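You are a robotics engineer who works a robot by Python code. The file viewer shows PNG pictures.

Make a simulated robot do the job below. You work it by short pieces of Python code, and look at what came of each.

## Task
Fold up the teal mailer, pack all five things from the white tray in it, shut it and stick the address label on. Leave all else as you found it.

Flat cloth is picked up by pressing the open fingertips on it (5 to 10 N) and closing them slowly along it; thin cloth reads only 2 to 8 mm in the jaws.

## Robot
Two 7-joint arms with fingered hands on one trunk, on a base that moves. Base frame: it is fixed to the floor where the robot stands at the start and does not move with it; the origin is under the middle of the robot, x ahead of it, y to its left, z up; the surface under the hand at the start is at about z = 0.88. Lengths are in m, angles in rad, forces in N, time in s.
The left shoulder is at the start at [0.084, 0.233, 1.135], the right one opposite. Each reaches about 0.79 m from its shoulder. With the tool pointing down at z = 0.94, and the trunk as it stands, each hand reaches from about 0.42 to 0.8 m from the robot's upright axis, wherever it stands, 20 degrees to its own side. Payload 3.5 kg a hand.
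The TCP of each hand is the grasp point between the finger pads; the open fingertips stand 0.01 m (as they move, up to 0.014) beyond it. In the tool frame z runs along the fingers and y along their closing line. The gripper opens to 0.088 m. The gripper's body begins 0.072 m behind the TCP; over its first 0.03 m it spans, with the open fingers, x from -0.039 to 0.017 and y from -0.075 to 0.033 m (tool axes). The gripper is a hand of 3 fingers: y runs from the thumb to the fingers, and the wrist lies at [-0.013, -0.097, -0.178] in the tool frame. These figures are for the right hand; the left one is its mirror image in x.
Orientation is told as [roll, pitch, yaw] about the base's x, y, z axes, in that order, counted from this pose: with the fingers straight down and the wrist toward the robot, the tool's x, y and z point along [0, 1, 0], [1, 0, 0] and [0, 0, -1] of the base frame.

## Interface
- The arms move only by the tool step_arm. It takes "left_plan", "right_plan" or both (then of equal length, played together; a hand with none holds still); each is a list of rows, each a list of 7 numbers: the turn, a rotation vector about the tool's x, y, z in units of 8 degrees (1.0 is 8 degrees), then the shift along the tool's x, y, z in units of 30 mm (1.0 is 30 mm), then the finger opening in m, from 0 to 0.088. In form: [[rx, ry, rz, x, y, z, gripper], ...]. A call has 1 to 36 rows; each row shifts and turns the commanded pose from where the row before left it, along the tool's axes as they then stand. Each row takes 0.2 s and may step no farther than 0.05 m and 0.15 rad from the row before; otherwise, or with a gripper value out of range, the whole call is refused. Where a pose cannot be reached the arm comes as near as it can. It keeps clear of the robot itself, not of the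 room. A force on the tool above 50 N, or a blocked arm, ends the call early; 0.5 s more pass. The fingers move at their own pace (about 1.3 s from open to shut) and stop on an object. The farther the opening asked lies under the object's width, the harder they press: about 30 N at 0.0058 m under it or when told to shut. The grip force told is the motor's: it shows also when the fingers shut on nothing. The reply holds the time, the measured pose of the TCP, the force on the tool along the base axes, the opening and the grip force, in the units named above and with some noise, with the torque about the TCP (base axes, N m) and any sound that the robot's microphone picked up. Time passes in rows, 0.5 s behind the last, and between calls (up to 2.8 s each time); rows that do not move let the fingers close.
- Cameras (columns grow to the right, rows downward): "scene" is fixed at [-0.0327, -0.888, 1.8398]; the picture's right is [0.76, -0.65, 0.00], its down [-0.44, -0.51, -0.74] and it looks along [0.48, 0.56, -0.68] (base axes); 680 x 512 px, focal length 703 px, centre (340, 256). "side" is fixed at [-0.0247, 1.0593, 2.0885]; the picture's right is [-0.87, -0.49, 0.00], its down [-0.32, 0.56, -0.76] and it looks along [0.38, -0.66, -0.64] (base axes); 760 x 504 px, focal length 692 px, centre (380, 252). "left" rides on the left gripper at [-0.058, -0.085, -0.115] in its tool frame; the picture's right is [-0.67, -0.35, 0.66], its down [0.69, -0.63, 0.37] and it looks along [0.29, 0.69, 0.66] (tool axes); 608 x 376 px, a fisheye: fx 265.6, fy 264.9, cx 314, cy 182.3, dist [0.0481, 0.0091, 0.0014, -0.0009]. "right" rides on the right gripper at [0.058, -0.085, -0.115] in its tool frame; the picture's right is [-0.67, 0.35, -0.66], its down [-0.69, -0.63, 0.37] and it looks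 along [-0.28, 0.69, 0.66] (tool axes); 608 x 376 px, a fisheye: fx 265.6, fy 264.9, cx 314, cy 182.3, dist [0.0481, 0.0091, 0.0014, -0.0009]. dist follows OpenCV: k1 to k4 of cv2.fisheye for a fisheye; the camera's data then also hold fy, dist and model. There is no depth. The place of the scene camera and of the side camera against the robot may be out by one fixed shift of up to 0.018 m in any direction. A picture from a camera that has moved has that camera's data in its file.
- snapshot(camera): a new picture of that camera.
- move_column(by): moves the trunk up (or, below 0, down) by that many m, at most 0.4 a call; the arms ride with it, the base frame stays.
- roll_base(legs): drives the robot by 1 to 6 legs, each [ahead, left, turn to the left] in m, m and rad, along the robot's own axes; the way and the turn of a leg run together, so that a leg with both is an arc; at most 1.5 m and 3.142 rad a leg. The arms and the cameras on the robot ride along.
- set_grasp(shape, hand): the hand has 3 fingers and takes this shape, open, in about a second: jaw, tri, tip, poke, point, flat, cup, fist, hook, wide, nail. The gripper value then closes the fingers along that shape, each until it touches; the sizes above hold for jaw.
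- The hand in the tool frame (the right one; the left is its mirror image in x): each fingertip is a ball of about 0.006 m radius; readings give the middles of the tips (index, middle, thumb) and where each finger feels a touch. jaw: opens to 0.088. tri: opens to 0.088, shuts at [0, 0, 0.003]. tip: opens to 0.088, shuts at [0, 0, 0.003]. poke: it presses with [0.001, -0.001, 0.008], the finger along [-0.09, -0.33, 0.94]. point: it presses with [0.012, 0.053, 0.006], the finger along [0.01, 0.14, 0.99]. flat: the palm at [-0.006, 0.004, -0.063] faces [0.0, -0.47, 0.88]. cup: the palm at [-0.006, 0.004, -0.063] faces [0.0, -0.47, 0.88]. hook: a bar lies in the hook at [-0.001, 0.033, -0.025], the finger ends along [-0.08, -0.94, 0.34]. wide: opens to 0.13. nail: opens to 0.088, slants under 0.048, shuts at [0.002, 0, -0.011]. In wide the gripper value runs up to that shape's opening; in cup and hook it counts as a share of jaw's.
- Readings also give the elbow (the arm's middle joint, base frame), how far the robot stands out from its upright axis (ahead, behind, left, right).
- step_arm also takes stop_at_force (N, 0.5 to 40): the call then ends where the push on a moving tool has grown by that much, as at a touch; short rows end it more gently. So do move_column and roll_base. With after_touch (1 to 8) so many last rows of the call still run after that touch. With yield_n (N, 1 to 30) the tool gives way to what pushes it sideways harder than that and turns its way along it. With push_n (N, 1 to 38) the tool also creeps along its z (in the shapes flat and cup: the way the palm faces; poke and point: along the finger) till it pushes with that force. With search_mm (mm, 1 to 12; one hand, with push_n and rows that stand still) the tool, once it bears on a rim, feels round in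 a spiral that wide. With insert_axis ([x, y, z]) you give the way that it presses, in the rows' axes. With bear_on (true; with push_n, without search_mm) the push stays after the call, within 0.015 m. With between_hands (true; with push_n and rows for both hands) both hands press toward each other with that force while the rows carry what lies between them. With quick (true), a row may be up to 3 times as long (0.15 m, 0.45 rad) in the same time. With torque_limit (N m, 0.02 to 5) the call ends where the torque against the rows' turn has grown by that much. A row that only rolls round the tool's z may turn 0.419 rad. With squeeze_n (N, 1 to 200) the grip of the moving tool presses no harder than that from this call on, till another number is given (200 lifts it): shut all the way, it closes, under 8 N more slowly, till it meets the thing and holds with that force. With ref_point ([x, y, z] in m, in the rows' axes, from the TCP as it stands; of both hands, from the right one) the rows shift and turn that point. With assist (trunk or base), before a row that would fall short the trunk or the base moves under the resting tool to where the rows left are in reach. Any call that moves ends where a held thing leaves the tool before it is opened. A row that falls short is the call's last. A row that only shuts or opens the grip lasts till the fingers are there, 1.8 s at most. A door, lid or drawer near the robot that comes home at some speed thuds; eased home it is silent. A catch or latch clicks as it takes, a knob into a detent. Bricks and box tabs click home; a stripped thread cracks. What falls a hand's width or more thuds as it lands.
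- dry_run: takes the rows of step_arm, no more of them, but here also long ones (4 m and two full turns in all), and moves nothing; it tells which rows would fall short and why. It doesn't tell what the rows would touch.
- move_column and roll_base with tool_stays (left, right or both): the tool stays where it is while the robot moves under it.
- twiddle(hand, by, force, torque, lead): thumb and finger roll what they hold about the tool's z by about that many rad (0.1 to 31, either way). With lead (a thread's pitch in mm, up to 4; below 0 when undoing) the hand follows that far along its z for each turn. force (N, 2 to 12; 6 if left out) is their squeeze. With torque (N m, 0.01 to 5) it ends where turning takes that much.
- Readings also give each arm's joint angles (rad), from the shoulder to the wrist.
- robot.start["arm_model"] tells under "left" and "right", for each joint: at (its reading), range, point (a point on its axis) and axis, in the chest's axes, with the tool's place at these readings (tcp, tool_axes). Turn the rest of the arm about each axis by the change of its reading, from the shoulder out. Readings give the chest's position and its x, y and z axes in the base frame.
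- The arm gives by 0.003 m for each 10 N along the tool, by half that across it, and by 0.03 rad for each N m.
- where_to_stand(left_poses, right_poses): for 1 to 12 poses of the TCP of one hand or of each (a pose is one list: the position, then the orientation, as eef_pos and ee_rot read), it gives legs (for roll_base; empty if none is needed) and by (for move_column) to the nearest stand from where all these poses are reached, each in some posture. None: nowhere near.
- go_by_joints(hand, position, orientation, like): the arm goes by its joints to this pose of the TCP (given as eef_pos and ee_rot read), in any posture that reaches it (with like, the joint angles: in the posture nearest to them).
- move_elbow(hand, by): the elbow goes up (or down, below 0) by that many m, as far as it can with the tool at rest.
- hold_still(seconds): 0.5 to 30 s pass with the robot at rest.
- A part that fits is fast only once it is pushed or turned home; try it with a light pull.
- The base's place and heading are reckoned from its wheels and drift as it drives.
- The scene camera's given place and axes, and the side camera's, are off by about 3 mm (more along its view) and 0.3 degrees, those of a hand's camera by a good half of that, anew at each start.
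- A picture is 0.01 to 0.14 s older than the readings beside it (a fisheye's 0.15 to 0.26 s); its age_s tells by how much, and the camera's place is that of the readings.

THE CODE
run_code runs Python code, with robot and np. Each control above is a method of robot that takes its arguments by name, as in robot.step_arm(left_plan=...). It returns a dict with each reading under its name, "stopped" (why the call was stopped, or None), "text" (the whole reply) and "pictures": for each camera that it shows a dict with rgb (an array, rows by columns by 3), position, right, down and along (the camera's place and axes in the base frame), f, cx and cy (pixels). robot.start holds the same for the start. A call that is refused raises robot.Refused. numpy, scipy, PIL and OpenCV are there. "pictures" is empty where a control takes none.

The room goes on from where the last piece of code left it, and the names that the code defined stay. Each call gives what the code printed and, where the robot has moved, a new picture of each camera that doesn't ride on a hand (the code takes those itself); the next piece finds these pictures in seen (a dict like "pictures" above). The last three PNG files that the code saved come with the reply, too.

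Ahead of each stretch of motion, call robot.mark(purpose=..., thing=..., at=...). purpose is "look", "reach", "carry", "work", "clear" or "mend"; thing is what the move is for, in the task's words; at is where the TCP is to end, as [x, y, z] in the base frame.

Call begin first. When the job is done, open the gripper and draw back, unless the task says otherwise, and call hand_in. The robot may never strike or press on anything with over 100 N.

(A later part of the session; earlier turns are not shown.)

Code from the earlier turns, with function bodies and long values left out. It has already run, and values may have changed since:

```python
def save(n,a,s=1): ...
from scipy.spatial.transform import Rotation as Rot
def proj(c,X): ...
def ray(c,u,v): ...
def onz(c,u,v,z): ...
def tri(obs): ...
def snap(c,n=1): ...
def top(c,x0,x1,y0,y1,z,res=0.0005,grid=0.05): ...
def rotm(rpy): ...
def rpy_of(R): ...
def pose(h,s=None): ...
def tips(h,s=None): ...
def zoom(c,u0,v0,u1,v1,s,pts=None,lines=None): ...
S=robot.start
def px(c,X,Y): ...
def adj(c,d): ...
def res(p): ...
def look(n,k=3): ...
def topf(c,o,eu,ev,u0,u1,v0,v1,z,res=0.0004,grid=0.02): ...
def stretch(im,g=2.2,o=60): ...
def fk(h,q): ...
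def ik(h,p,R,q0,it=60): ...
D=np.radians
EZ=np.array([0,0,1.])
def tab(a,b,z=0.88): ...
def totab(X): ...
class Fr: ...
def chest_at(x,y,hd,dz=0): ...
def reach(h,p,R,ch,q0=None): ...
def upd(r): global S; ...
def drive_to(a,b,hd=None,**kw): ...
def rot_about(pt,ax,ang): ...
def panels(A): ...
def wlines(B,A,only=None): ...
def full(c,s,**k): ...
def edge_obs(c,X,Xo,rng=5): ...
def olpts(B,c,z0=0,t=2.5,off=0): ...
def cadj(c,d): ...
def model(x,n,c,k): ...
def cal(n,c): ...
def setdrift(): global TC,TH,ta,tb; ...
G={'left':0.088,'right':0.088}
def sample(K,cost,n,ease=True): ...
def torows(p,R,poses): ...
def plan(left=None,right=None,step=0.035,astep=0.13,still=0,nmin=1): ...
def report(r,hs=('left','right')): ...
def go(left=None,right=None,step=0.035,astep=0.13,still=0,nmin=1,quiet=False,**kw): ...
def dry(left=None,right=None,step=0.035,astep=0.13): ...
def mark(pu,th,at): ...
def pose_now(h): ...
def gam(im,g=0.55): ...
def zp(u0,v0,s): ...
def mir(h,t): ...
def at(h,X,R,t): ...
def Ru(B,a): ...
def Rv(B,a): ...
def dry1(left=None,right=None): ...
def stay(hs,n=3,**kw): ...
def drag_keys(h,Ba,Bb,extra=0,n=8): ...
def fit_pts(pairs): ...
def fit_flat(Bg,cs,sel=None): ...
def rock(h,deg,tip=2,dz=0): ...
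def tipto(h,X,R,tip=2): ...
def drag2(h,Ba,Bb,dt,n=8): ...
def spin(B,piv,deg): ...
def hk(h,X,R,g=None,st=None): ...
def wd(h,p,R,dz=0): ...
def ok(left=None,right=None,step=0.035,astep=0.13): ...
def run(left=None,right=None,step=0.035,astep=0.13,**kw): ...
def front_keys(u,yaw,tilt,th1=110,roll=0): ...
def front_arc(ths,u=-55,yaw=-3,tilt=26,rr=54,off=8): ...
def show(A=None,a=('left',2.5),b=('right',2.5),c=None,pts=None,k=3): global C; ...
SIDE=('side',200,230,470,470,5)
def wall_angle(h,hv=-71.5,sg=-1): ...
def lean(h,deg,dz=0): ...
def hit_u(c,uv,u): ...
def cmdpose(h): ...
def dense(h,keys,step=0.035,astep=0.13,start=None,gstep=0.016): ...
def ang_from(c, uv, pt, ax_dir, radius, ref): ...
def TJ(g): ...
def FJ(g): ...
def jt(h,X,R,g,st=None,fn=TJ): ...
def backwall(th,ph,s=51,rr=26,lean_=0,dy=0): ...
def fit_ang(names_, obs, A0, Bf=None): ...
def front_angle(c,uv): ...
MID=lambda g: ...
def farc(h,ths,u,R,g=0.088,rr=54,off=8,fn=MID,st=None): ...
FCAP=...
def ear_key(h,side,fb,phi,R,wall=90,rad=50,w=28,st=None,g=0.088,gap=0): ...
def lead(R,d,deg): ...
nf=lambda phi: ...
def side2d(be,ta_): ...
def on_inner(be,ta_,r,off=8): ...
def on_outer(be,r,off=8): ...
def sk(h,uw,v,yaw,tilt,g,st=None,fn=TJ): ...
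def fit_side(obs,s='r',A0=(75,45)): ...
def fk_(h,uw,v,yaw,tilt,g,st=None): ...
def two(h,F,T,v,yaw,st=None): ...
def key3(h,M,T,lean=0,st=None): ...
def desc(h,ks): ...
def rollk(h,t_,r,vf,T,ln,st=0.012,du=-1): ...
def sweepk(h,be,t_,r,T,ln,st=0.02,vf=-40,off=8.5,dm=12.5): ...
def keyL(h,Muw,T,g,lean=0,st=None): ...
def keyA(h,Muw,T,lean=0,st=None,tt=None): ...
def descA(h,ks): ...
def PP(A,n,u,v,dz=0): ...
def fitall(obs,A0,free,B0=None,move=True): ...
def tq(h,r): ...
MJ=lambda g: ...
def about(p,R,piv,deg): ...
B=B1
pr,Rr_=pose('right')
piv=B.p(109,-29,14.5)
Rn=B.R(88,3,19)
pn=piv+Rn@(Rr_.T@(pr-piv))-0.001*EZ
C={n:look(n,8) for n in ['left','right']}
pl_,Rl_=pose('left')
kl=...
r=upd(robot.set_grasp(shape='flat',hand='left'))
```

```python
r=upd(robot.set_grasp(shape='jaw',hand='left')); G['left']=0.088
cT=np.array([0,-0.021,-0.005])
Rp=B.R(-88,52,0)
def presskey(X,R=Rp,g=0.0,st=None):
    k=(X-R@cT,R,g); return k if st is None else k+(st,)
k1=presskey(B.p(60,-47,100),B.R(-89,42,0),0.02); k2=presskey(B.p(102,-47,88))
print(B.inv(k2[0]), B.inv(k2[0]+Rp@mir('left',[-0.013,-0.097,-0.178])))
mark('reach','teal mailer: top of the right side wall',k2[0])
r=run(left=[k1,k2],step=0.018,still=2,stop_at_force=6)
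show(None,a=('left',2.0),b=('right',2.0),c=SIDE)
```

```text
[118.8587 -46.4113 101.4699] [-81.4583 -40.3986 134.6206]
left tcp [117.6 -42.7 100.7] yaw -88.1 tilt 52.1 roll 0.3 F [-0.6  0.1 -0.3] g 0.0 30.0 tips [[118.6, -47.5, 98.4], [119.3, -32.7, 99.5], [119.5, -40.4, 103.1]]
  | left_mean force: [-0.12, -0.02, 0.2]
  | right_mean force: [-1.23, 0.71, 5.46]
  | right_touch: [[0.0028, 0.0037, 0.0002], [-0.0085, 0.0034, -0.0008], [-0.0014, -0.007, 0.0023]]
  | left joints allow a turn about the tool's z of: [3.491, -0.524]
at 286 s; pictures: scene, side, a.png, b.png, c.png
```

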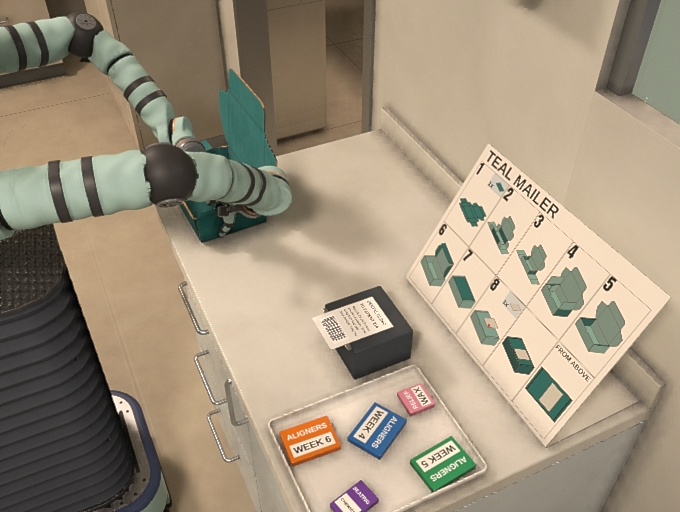

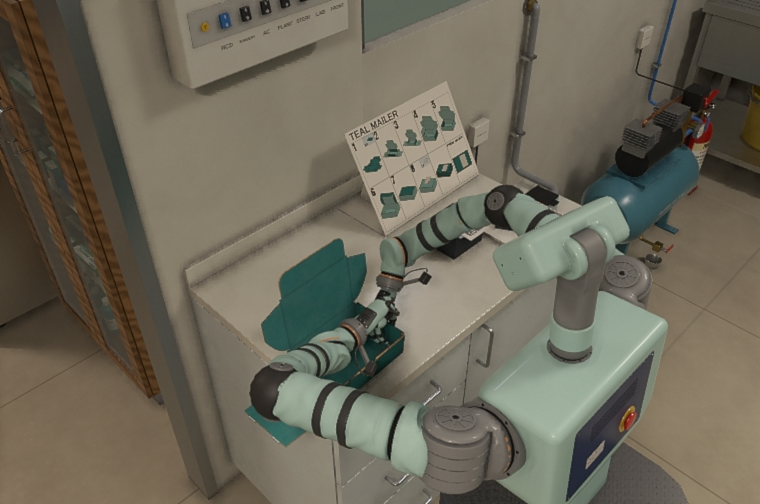

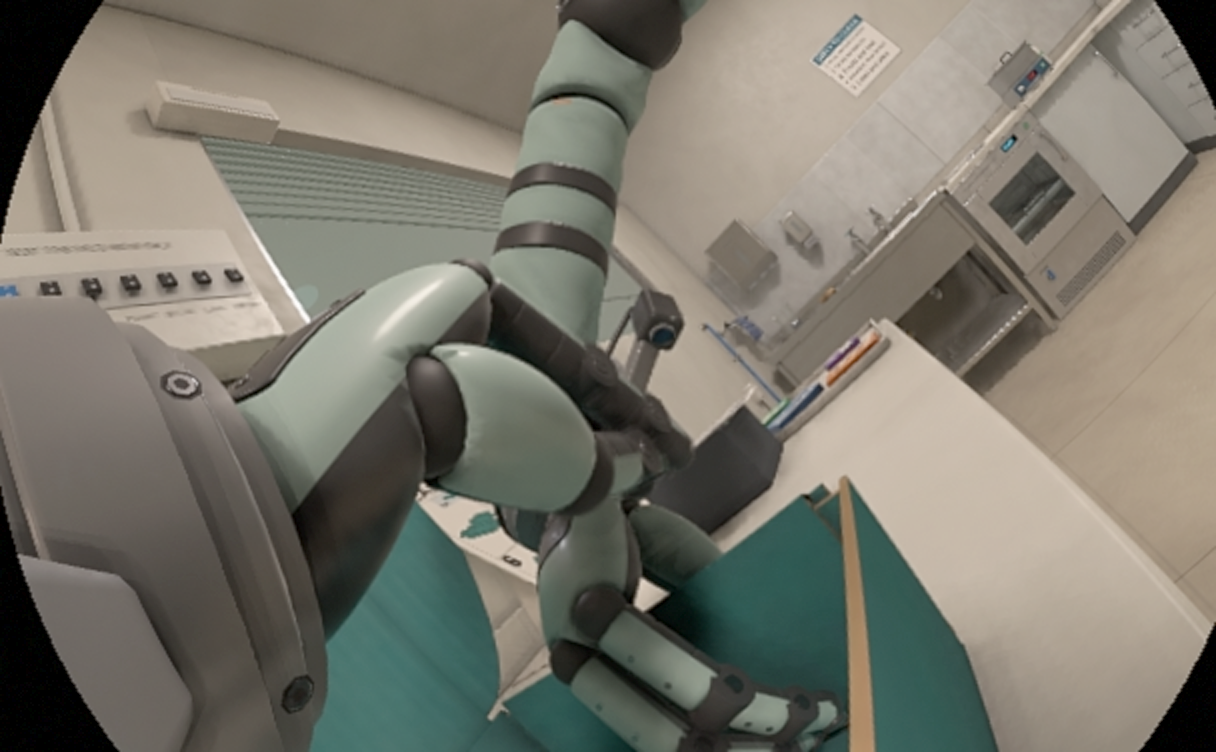

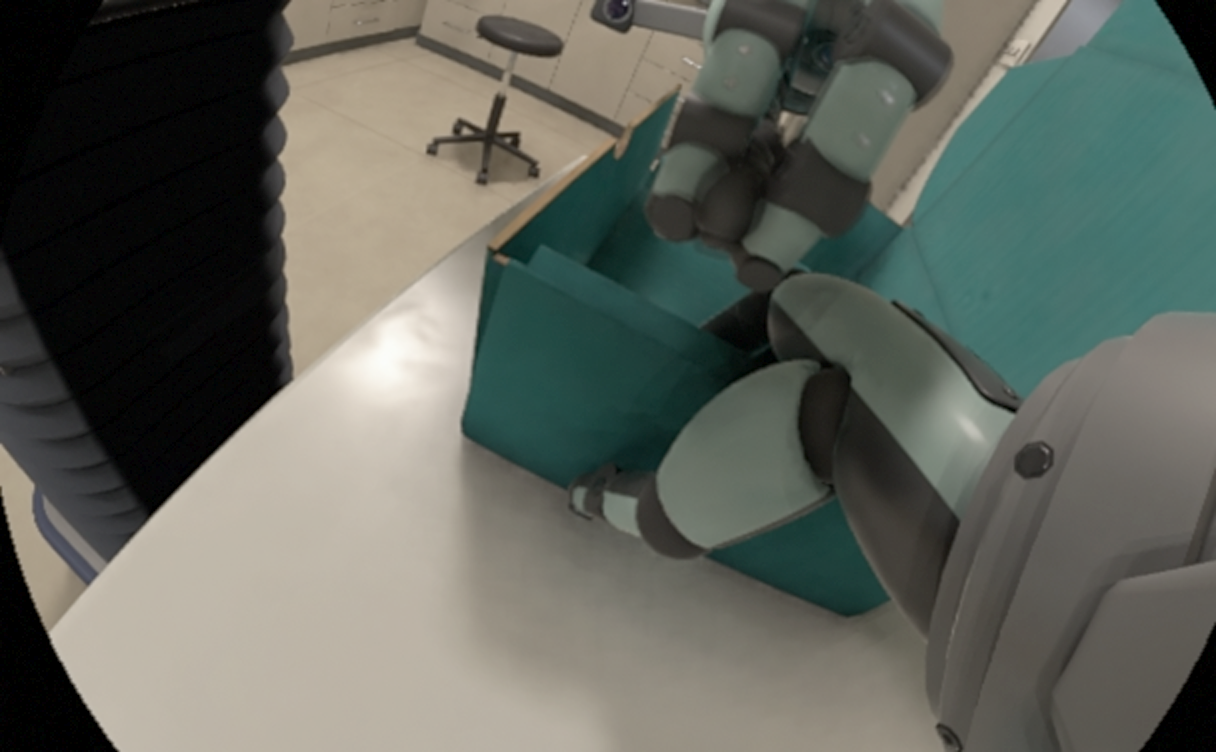

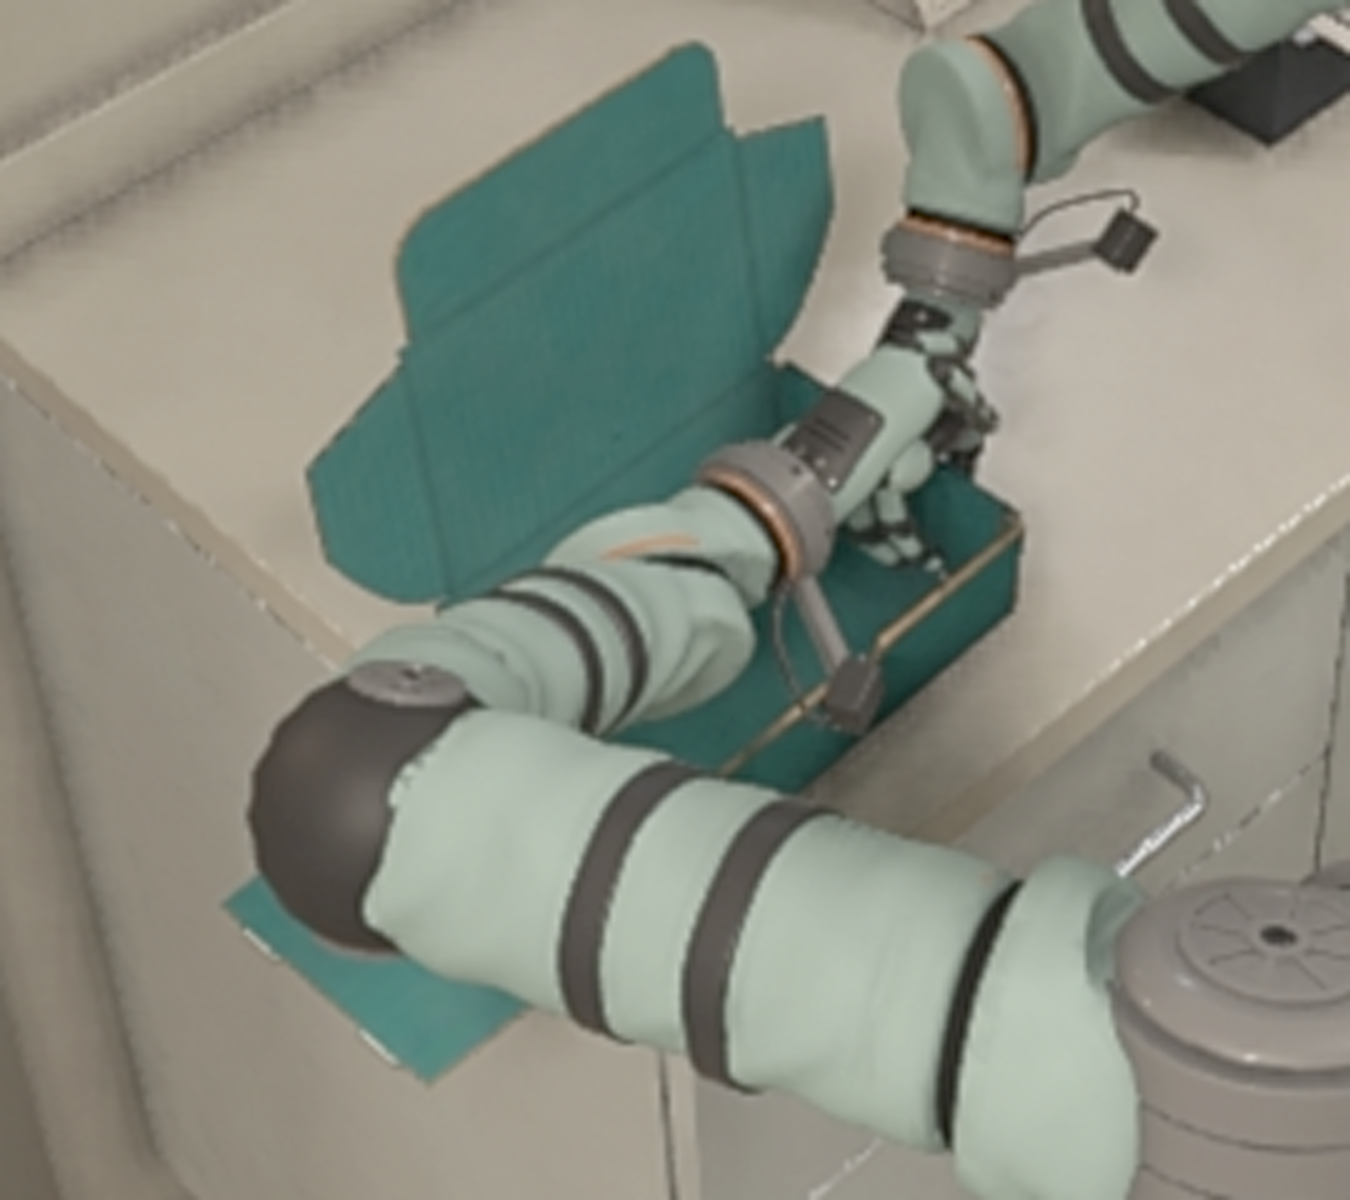

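```python
save('a.png',gam(zoom(C['left'],250,170,370,270,10,pts=list(tips('left'))),0.55))
print(S['left_fingertips']); print(FCAP)
```

```text
[[-0.0048, -0.0013, 0.002], [0.01, 0.0003, 0.0024], [0.0023, 0.0031, 0.0001]]
[([-0.009, 0.0505, 0.0025], 0.0068), ([-0.01, 0.053, -0.008], 0.0075), ([-0.011, 0.054, -0.018], 0.008), ([-0.012, 0.05, -0.032], 0.0085), ([0.005, 0.049, 0.002], 0.0068), ([0.0065, 0.052, -0.008], 0.0075), ([0.008, 0.053, -0.018], 0.008), ([0.009, 0.049, -0.032], 0.0085)]
at 286 s; pictures: a.png
```

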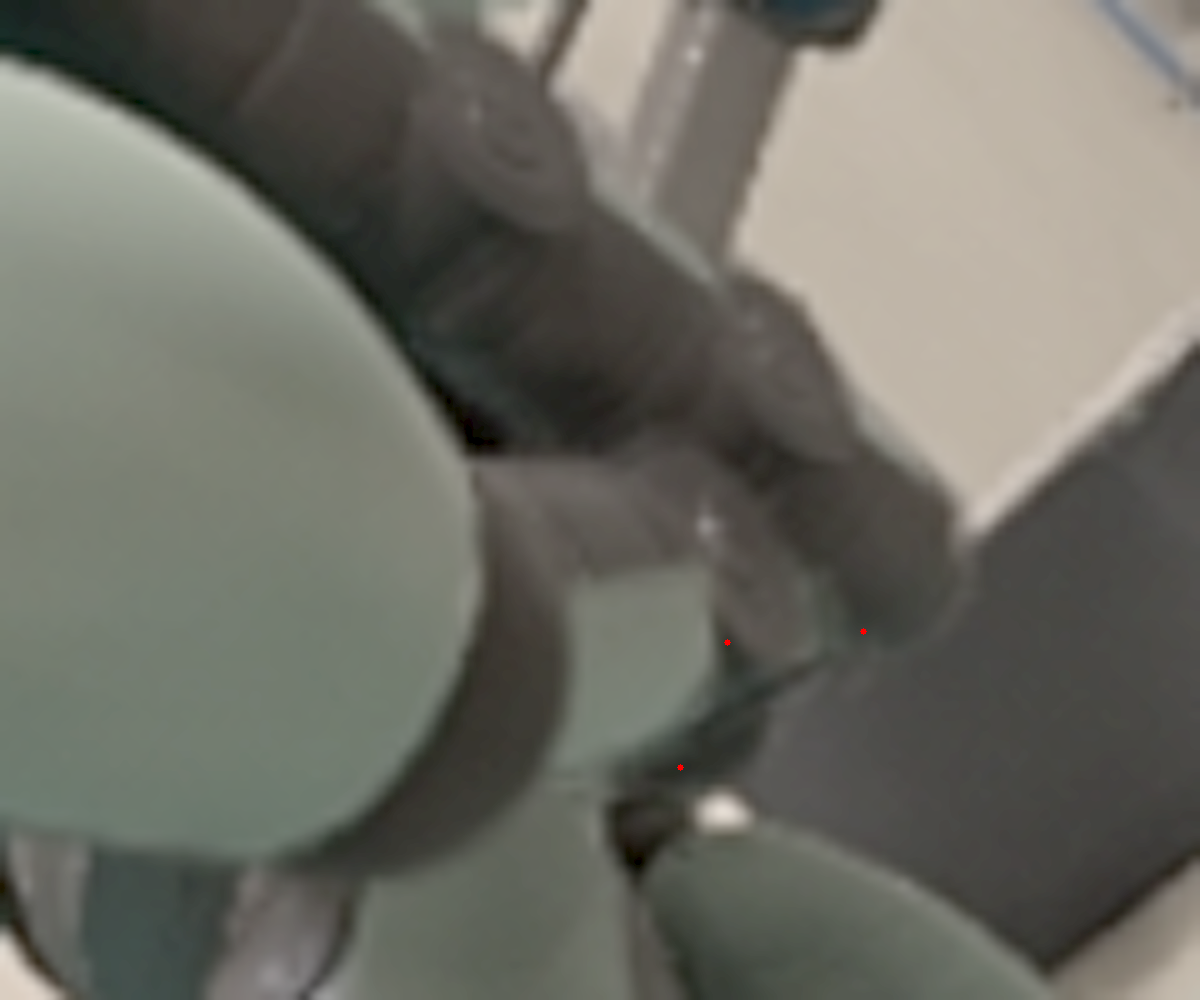

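```python
pl_,Rl_=pose('left'); c=C['left']
def ontool(px,x0):
    o,d=ray(c,*px); o=Rl_.T@(o-pl_); d=Rl_.T@d; X=o+d*(x0-o[0])/d[0]; return X
for nm,px in [('cmc',(214,203)),('mcp',(292,237)),('ip',(319,230)),('mcp50',(297,277)),('ip50',(352,274)),('tip50',(367,277))]:
    for off in ((0,0),(-4.5,5)):
        print(nm,[ (ontool(np.add(px,off),x0)*1000).round(0).tolist() for x0 in (-0.008,-0.004,0,0.002)])
```

```text
cmc [[-8.0, -17.0, -79.0], [-4.0, -12.0, -76.0], [0.0, -7.0, -73.0], [2.0, -4.0, -72.0]]
cmc [[-8.0, -21.0, -81.0], [-4.0, -16.0, -78.0], [0.0, -11.0, -75.0], [2.0, -8.0, -74.0]]
mcp [[-8.0, -21.0, -44.0], [-4.0, -16.0, -38.0], [0.0, -11.0, -33.0], [2.0, -9.0, -30.0]]
mcp [[-8.0, -24.0, -48.0], [-4.0, -20.0, -43.0], [0.0, -15.0, -37.0], [2.0, -13.0, -35.0]]
ip [[-8.0, -9.0, -21.0], [-4.0, -4.0, -13.0], [0.0, 2.0, -6.0], [2.0, 5.0, -2.0]]
ip [[-8.0, -14.0, -27.0], [-4.0, -9.0, -20.0], [0.0, -4.0, -13.0], [2.0, -1.0, -9.0]]
mcp50 [[-8.0, -40.0, -50.0], [-4.0, -37.0, -45.0], [0.0, -34.0, -40.0], [2.0, -32.0, -37.0]]
mcp50 [[-8.0, -43.0, -53.0], [-4.0, -40.0, -48.0], [0.0, -37.0, -43.0], [2.0, -35.0, -41.0]]
ip50 [[-8.0, -34.0, -11.0], [-4.0, -30.0, -3.0], [0.0, -26.0, 6.0], [2.0, -24.0, 10.0]]
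ip50 [[-8.0, -37.0, -17.0], [-4.0, -34.0, -9.0], [0.0, -30.0, -2.0], [2.0, -28.0, 2.0]]
tip50 [[-8.0, -34.0, 3.0], [-4.0, -30.0, 12.0], [0.0, -26.0, 21.0], [2.0, -24.0, 26.0]]
tip50 [[-8.0, -38.0, -5.0], [-4.0, -34.0, 4.0], [0.0, -30.0, 13.0], [2.0, -29.0, 17.0]]
at 286 s; pictures: none, as the robot has not moved
```

```python
cT=np.array([-0.004,-0.0195,-0.020])
Rp=Rot.from_rotvec(B.u*D(-13)).as_matrix()@B.R(-91,60,0)
ka=presskey(B.p(102,-54,80),Rp,st=0.01); kb=presskey(B.p(102,-54,68),Rp,st=0.003)
for nm,q in [('tcp',[0,0,0]),('wrist',[0.013,-0.097,-0.178]),('cam',[-0.058,-0.085,-0.115]),('midtip',[0.01,0,0.002]),('midpip',[0.014,0.025,-0.03])]:
    print(nm,B.inv(kb[0]+Rp@np.array(q)).round(0))
mark('work','teal mailer: press the right wall top down',kb[0])
r=run(left=[ka,kb],astep=0.07,stop_at_force=5); print(tq('left',r),tq('right',r))
show(None,a=('left',2.0),b=('right',2.0),c=SIDE)
```

```text
tcp [129. -49.  74.]
wrist [-73. -32.  75.]
cam [ -14. -107.   71.]
midtip [131. -40.  71.]
midpip [116. -27. 106.]
left tcp [131.  -51.2  73.8] yaw -69.6 tilt 57.6 roll -24.9 F [-0.2  0.3  0.9] g 0.0 30.2 tips [[128.3, -56.5, 70.5], [133.1, -42.2, 70.4], [133.5, -46.6, 82.9]]
  | right_touch: [[0.0031, 0.0029, -0.0005], [-0.0078, 0.0029, -0.001], [-0.0005, -0.007, 0.0018]]
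  | left joints allow a turn about the tool's z of: [4.014, -1.571]
  | the left wrist leant on something, up to 4 N
(array([-0.2,  0.3,  0.9]), array([-0.04,  0.  ,  0.  ])) (array([-0.8, -0.3,  5.9]), array([ 0.01, -0.06,  0.04]))
at 292 s; pictures: scene, side, a.png, b.png, c.png
```

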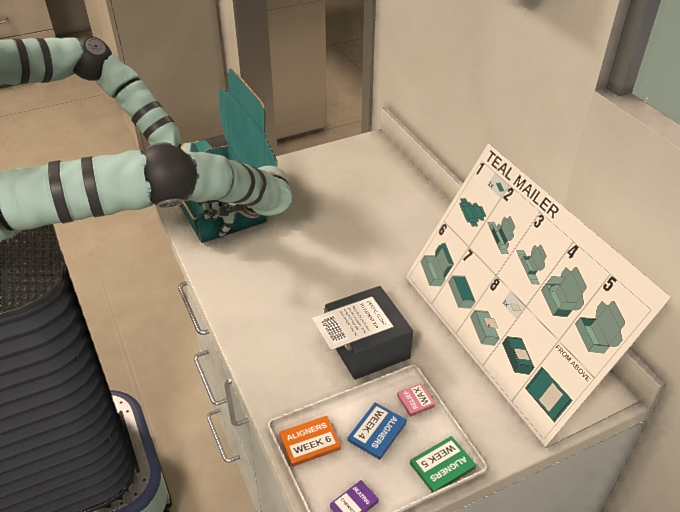

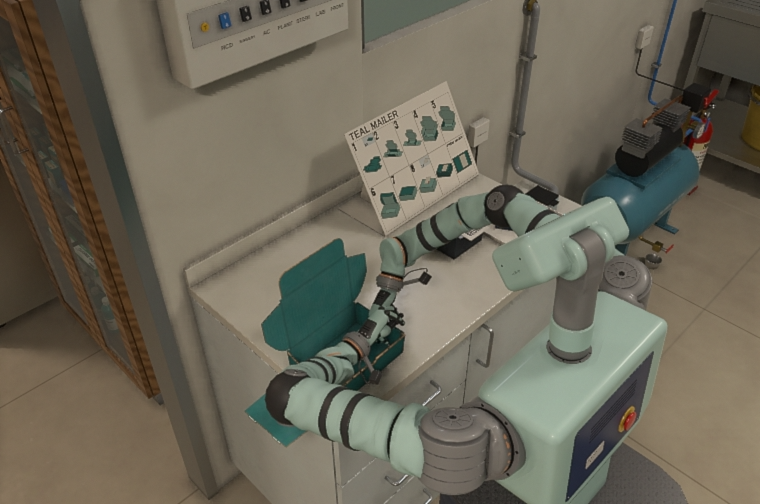

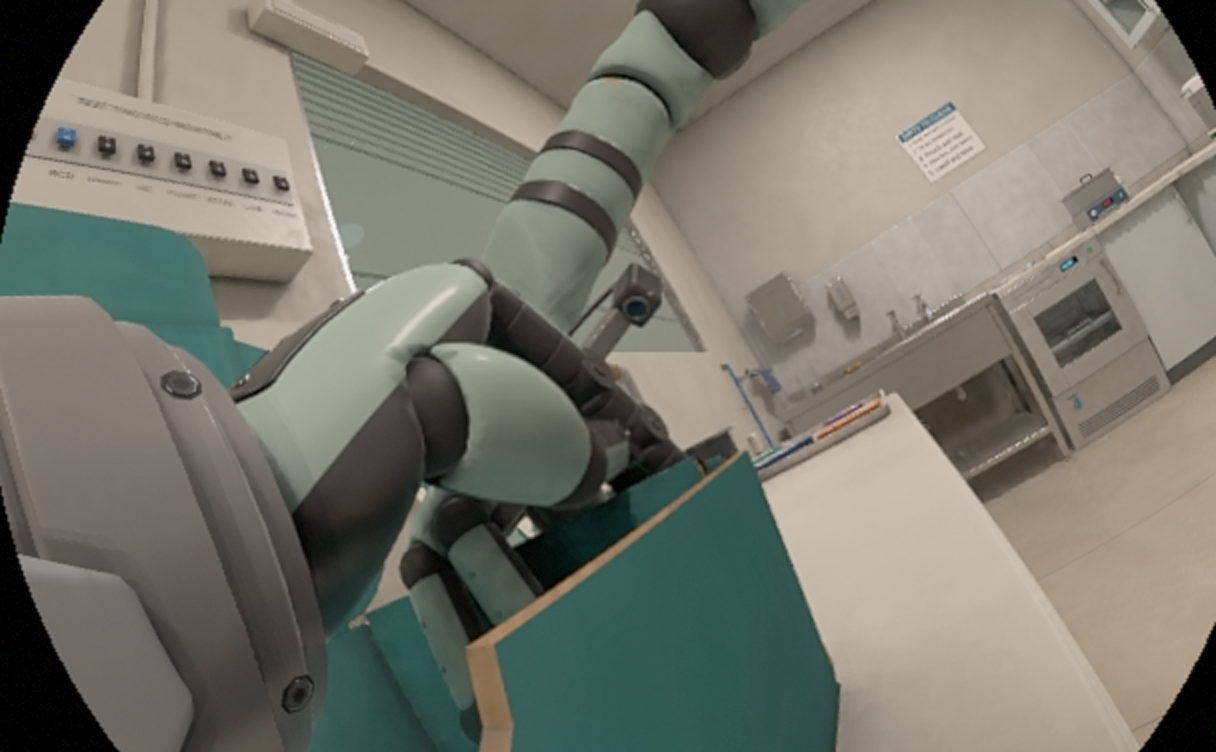

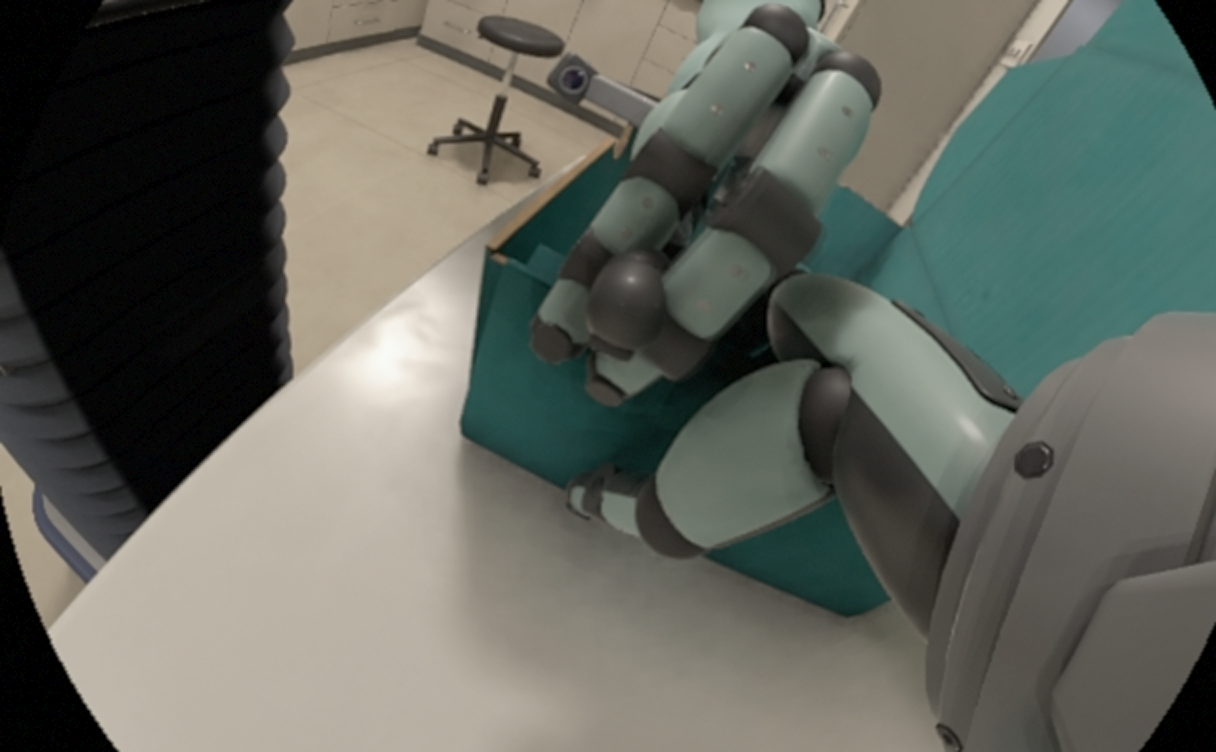

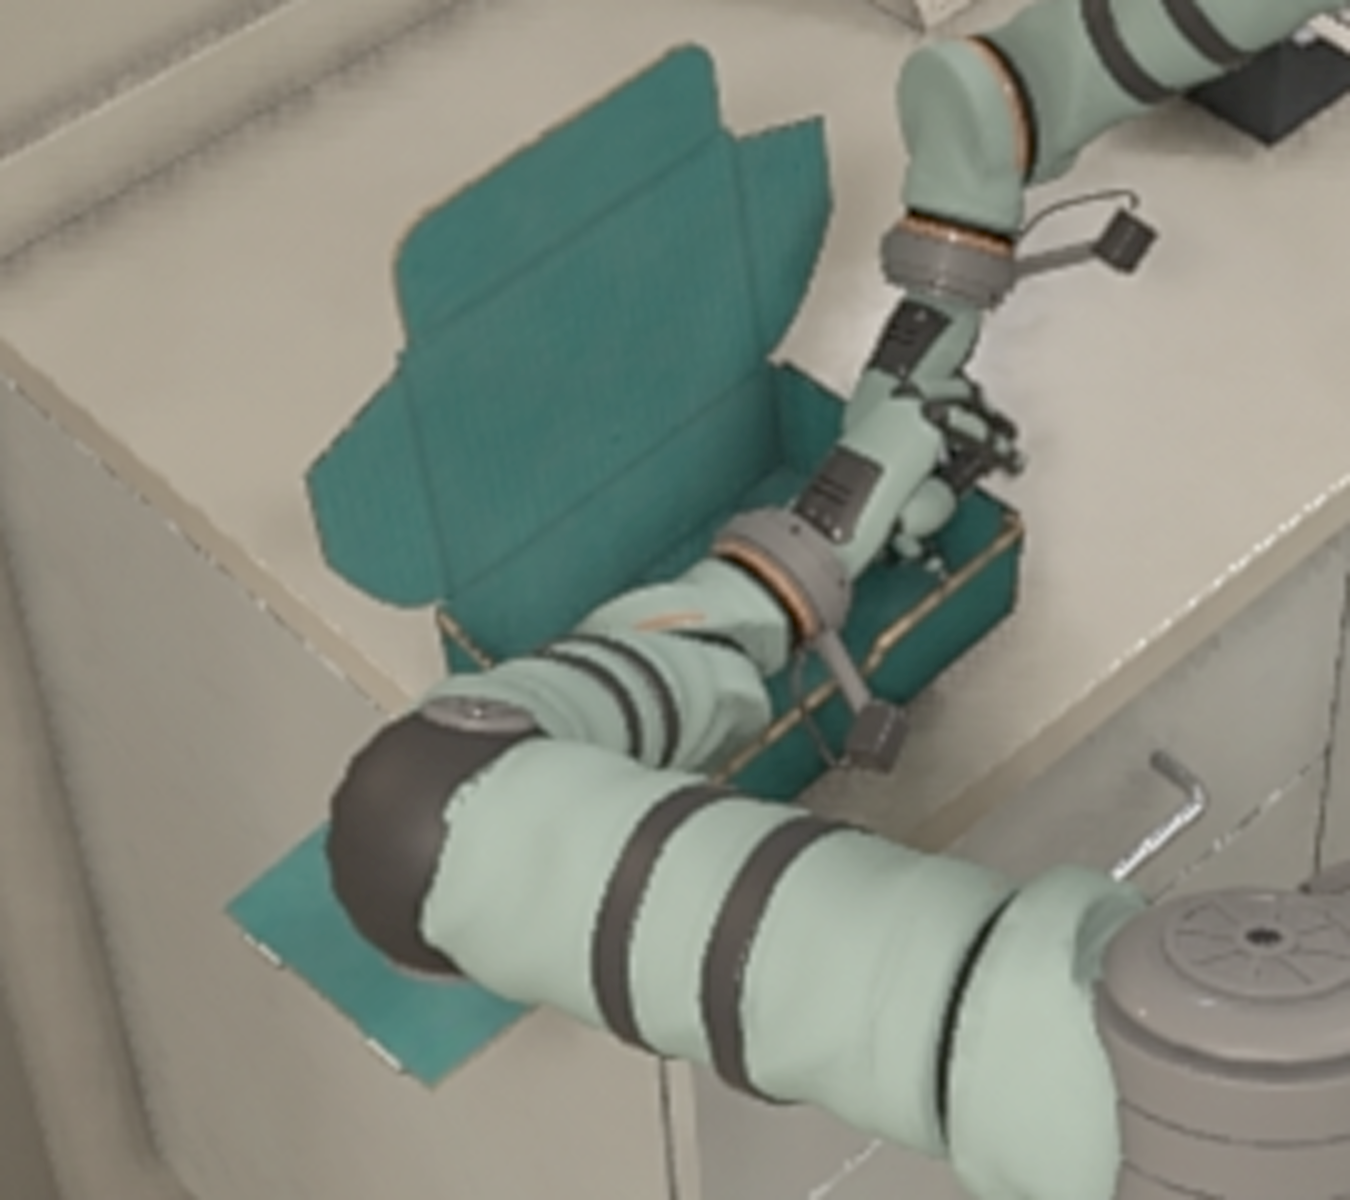

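```python
print(S['left_fingertips'])
cT=np.array([-0.004,-0.016,-0.024])
pl_,Rl_=pose('left'); print('contact now',B.inv(pl_+Rl_@cT))
Rp=Rot.from_rotvec(B.u*D(-11)).as_matrix()@B.R(-92,51,0)
ka=presskey(B.p(101,-54,76),Rp,st=0.01); kb=presskey(B.p(101,-54,64),Rp,st=0.003)
mark('work','teal mailer: press the right wall top down',kb[0])
r=run(left=[ka,kb],astep=0.07,stop_at_force=5); print(tq('left',r),tq('right',r)); print(S['left_fingertips'])
show(None,a=('left',250,170,410,290,8),b=('right',2.0),c=SIDE)
```

```text
[[-0.0044, -0.0051, 0.0], [0.0096, -0.0001, 0.0023], [0.0025, 0.0098, -0.0028]]
contact now [102.1292 -55.0091  72.865 ]
STOPPED: stopped in row 8 (left hand): the force on the tool changed by as much as was asked; the commanded pose now lies on the row's line, as far along as the tool got
left tcp [128.4 -51.7  66. ] yaw -78.1 tilt 50.0 roll -17.7 F [-0.3 -0.3  2.6] g 0.0 29.8 tips [[124.2, -56.9, 62.3], [124.6, -43.2, 61.0], [133.6, -48.5, 77.5]]
  | right_touch: [[0.0039, 0.0021, -0.0006], [-0.008, 0.0038, -0.0008], [-0.0003, -0.0072, 0.001]]
  | left joints allow a turn about the tool's z of: [3.84, -0.524]
  | stopped in row 8 (left hand): the force on the tool changed by as much as was asked; the commanded pose now lies on the row's line, as far along as the tool got
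(array([-0.3, -0.3,  2.6]), array([0.  , 0.07, 0.06])) (array([0. , 0. , 2.7]), array([ 0.01, -0.08,  0.  ]))
[[-0.0045, -0.0062, -0.0002], [0.0092, -0.0051, -0.0012], [0.001, 0.0125, -0.0035]]
at 294 s; pictures: scene, side, a.png, b.png, c.png
```

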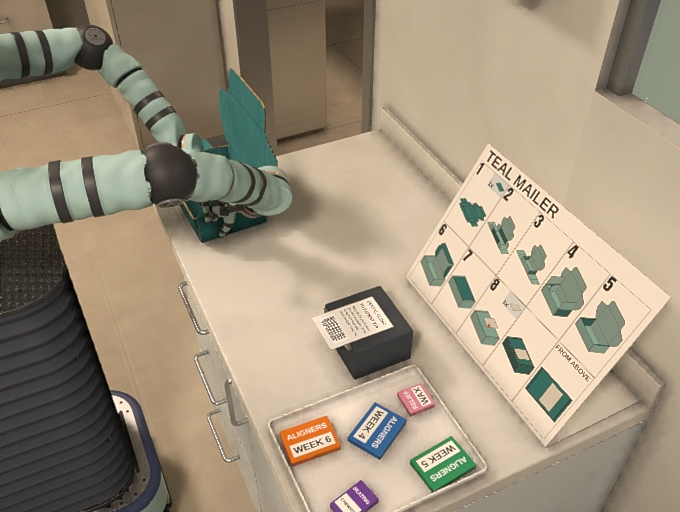

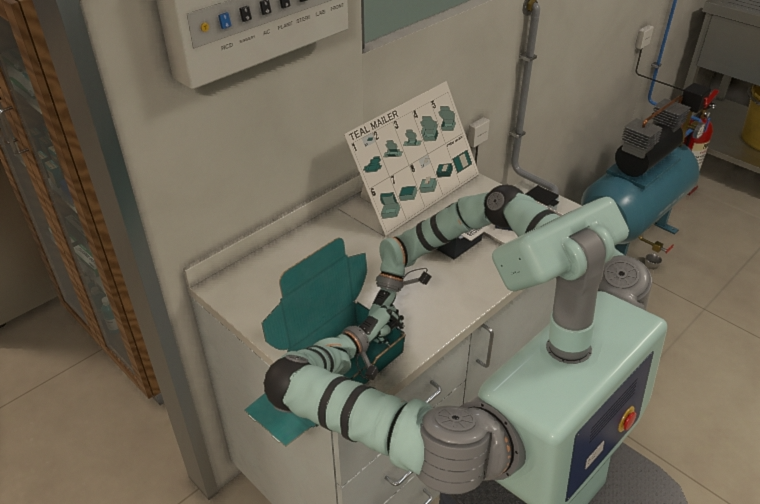

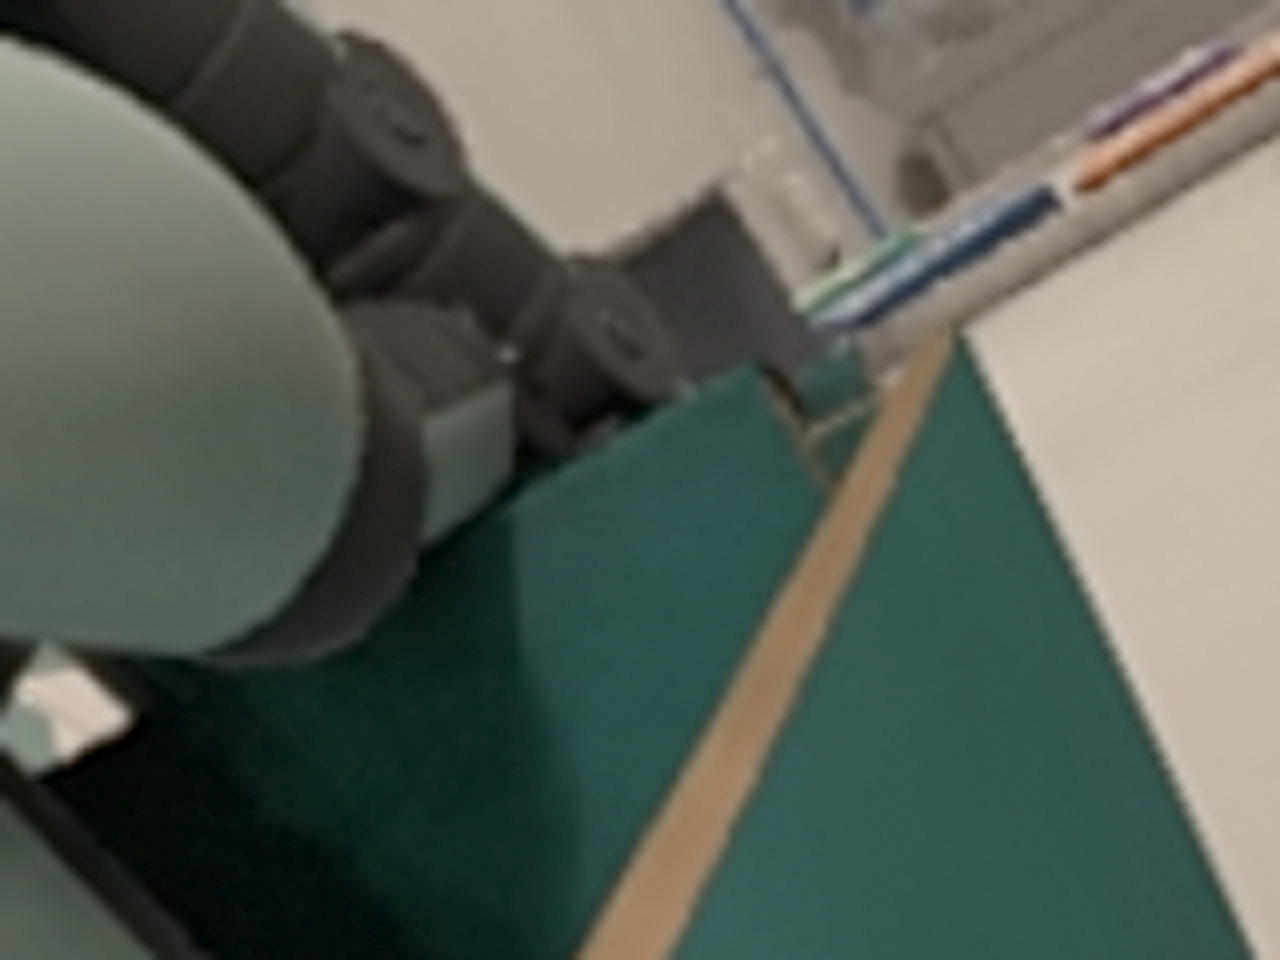

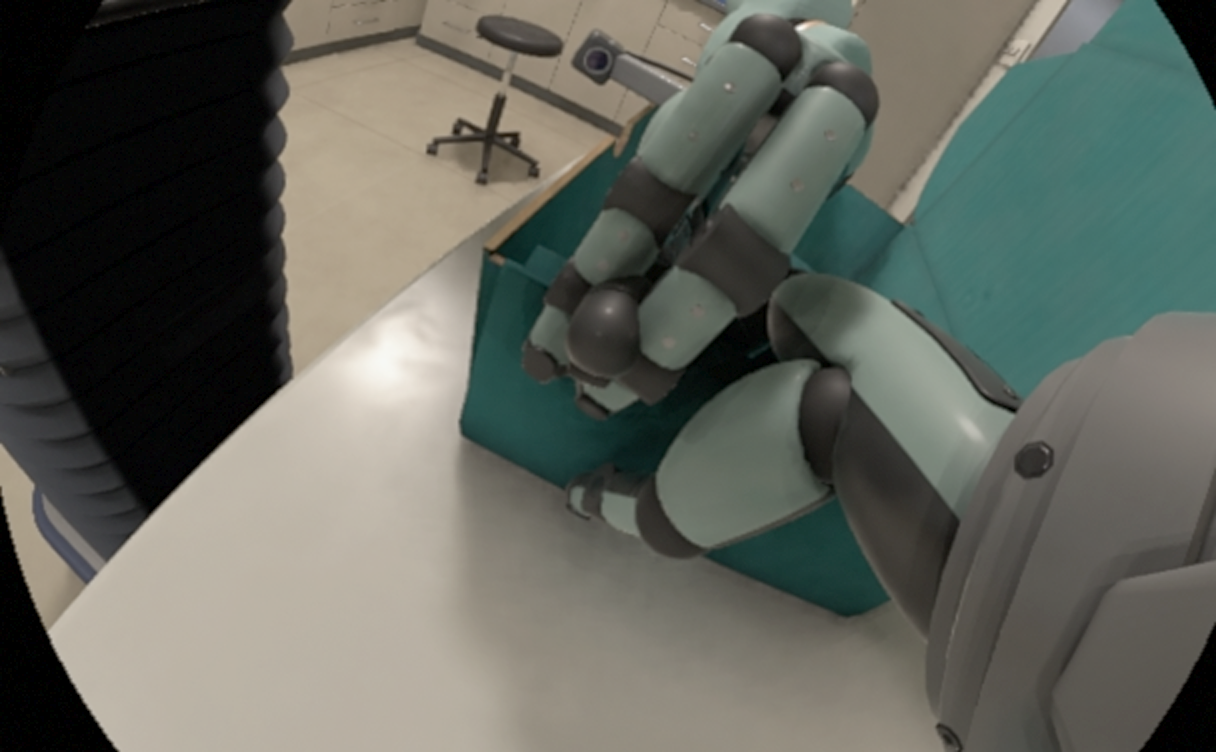

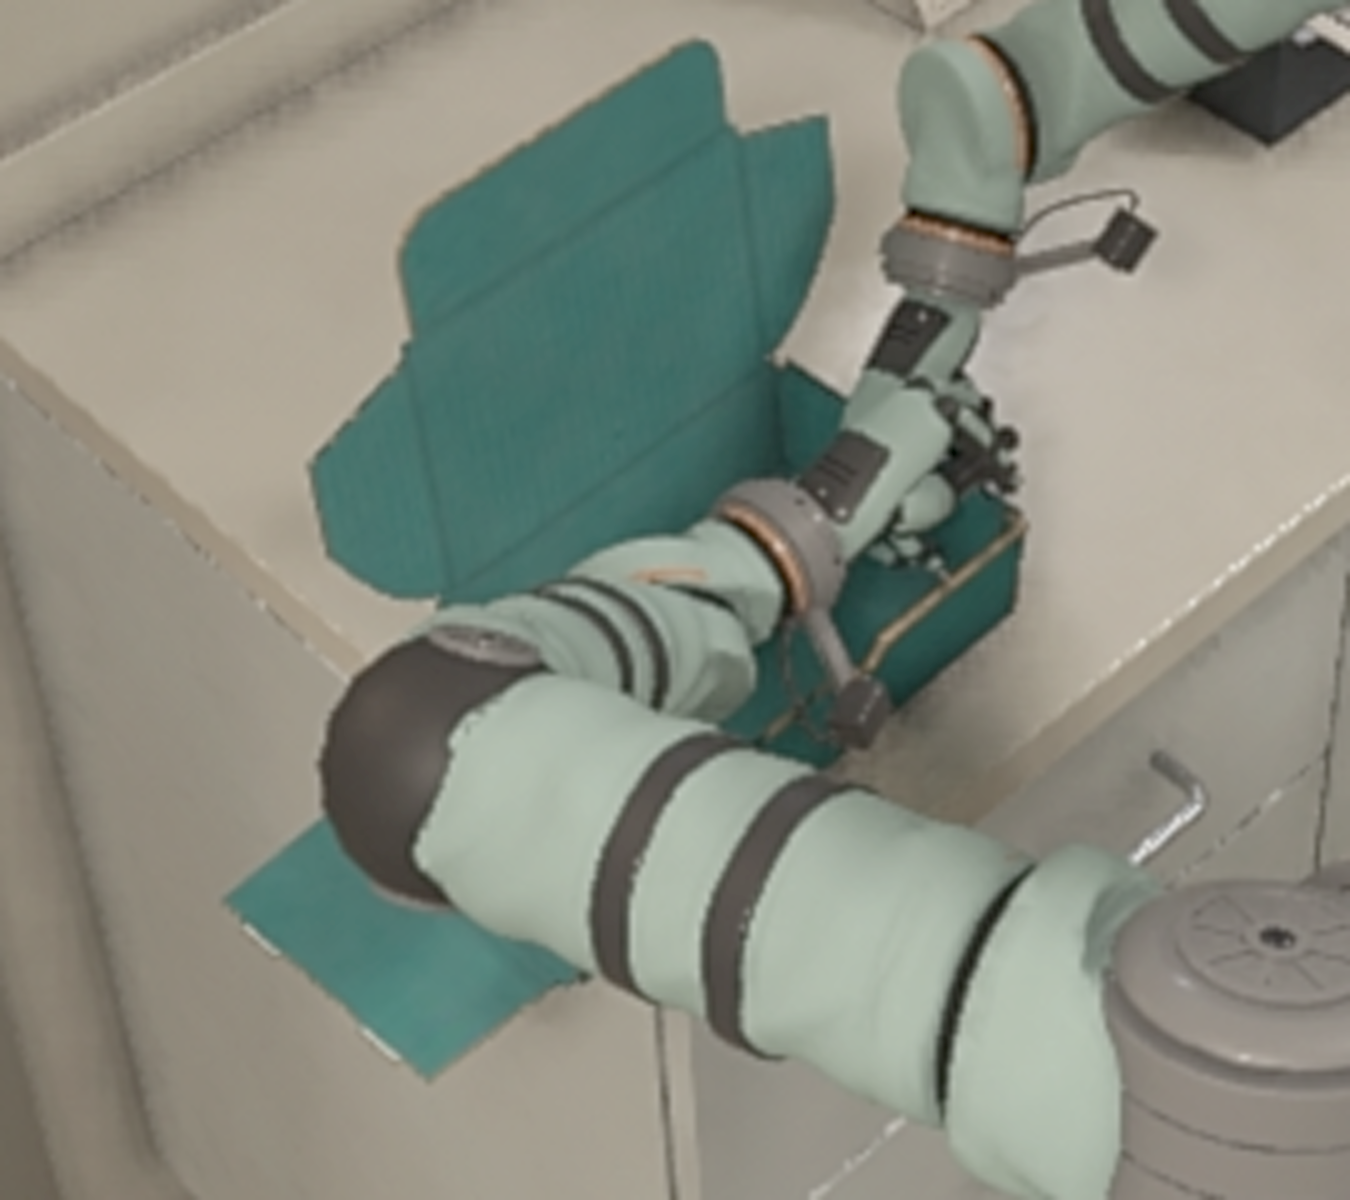

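```python
pl_,Rl_=cmdpose('left')
mark('work','teal mailer: press the right wall top down',pl_-0.011*EZ)
r=go(left=[(pl_-0.011*EZ,Rl_,0.0,0.003)],still=2); print(tq('left',r),tq('right',r)); print(S['left_fingertips'])
show(None,a=('left',250,170,410,290,8),b=('right',200,80,400,230,6),c=SIDE)
```

```text
left tcp [127.6 -50.8  61.8] yaw -78.1 tilt 49.8 roll -17.5 F [-0.7  0.3 20.3] g 0.0 29.7 tips [[130.9, -56.6, 62.7], [124.7, -43.0, 57.4], [134.2, -47.8, 79.1]]
  | left_mean force: [-1.29, 1.2, 19.31]
  | left_touch: [-, -, [-0.0001, -0.003, -0.0209]]
  | right_mean force: [2.57, -0.37, 1.78]
  | right_touch: [[0.0041, 0.0019, -0.0005], [-0.0099, 0.0027, -0.0016], [-0.0015, -0.007, 0.0019]]
  | left joints allow a turn about the tool's z of: [3.84, -0.524]
(array([-0.9, -1.5, 19.3]), array([ 0.05,  0.4 , -0.02])) (array([-0.2,  2.6,  1.8]), array([ 0.02, -0.08,  0.01]))
[[-0.0057, 0.002, 0.0028], [0.0085, -0.0041, -0.0007], [-0.0002, 0.0178, -0.006]]
at 298 s; pictures: scene, side, a.png, b.png, c.png
```

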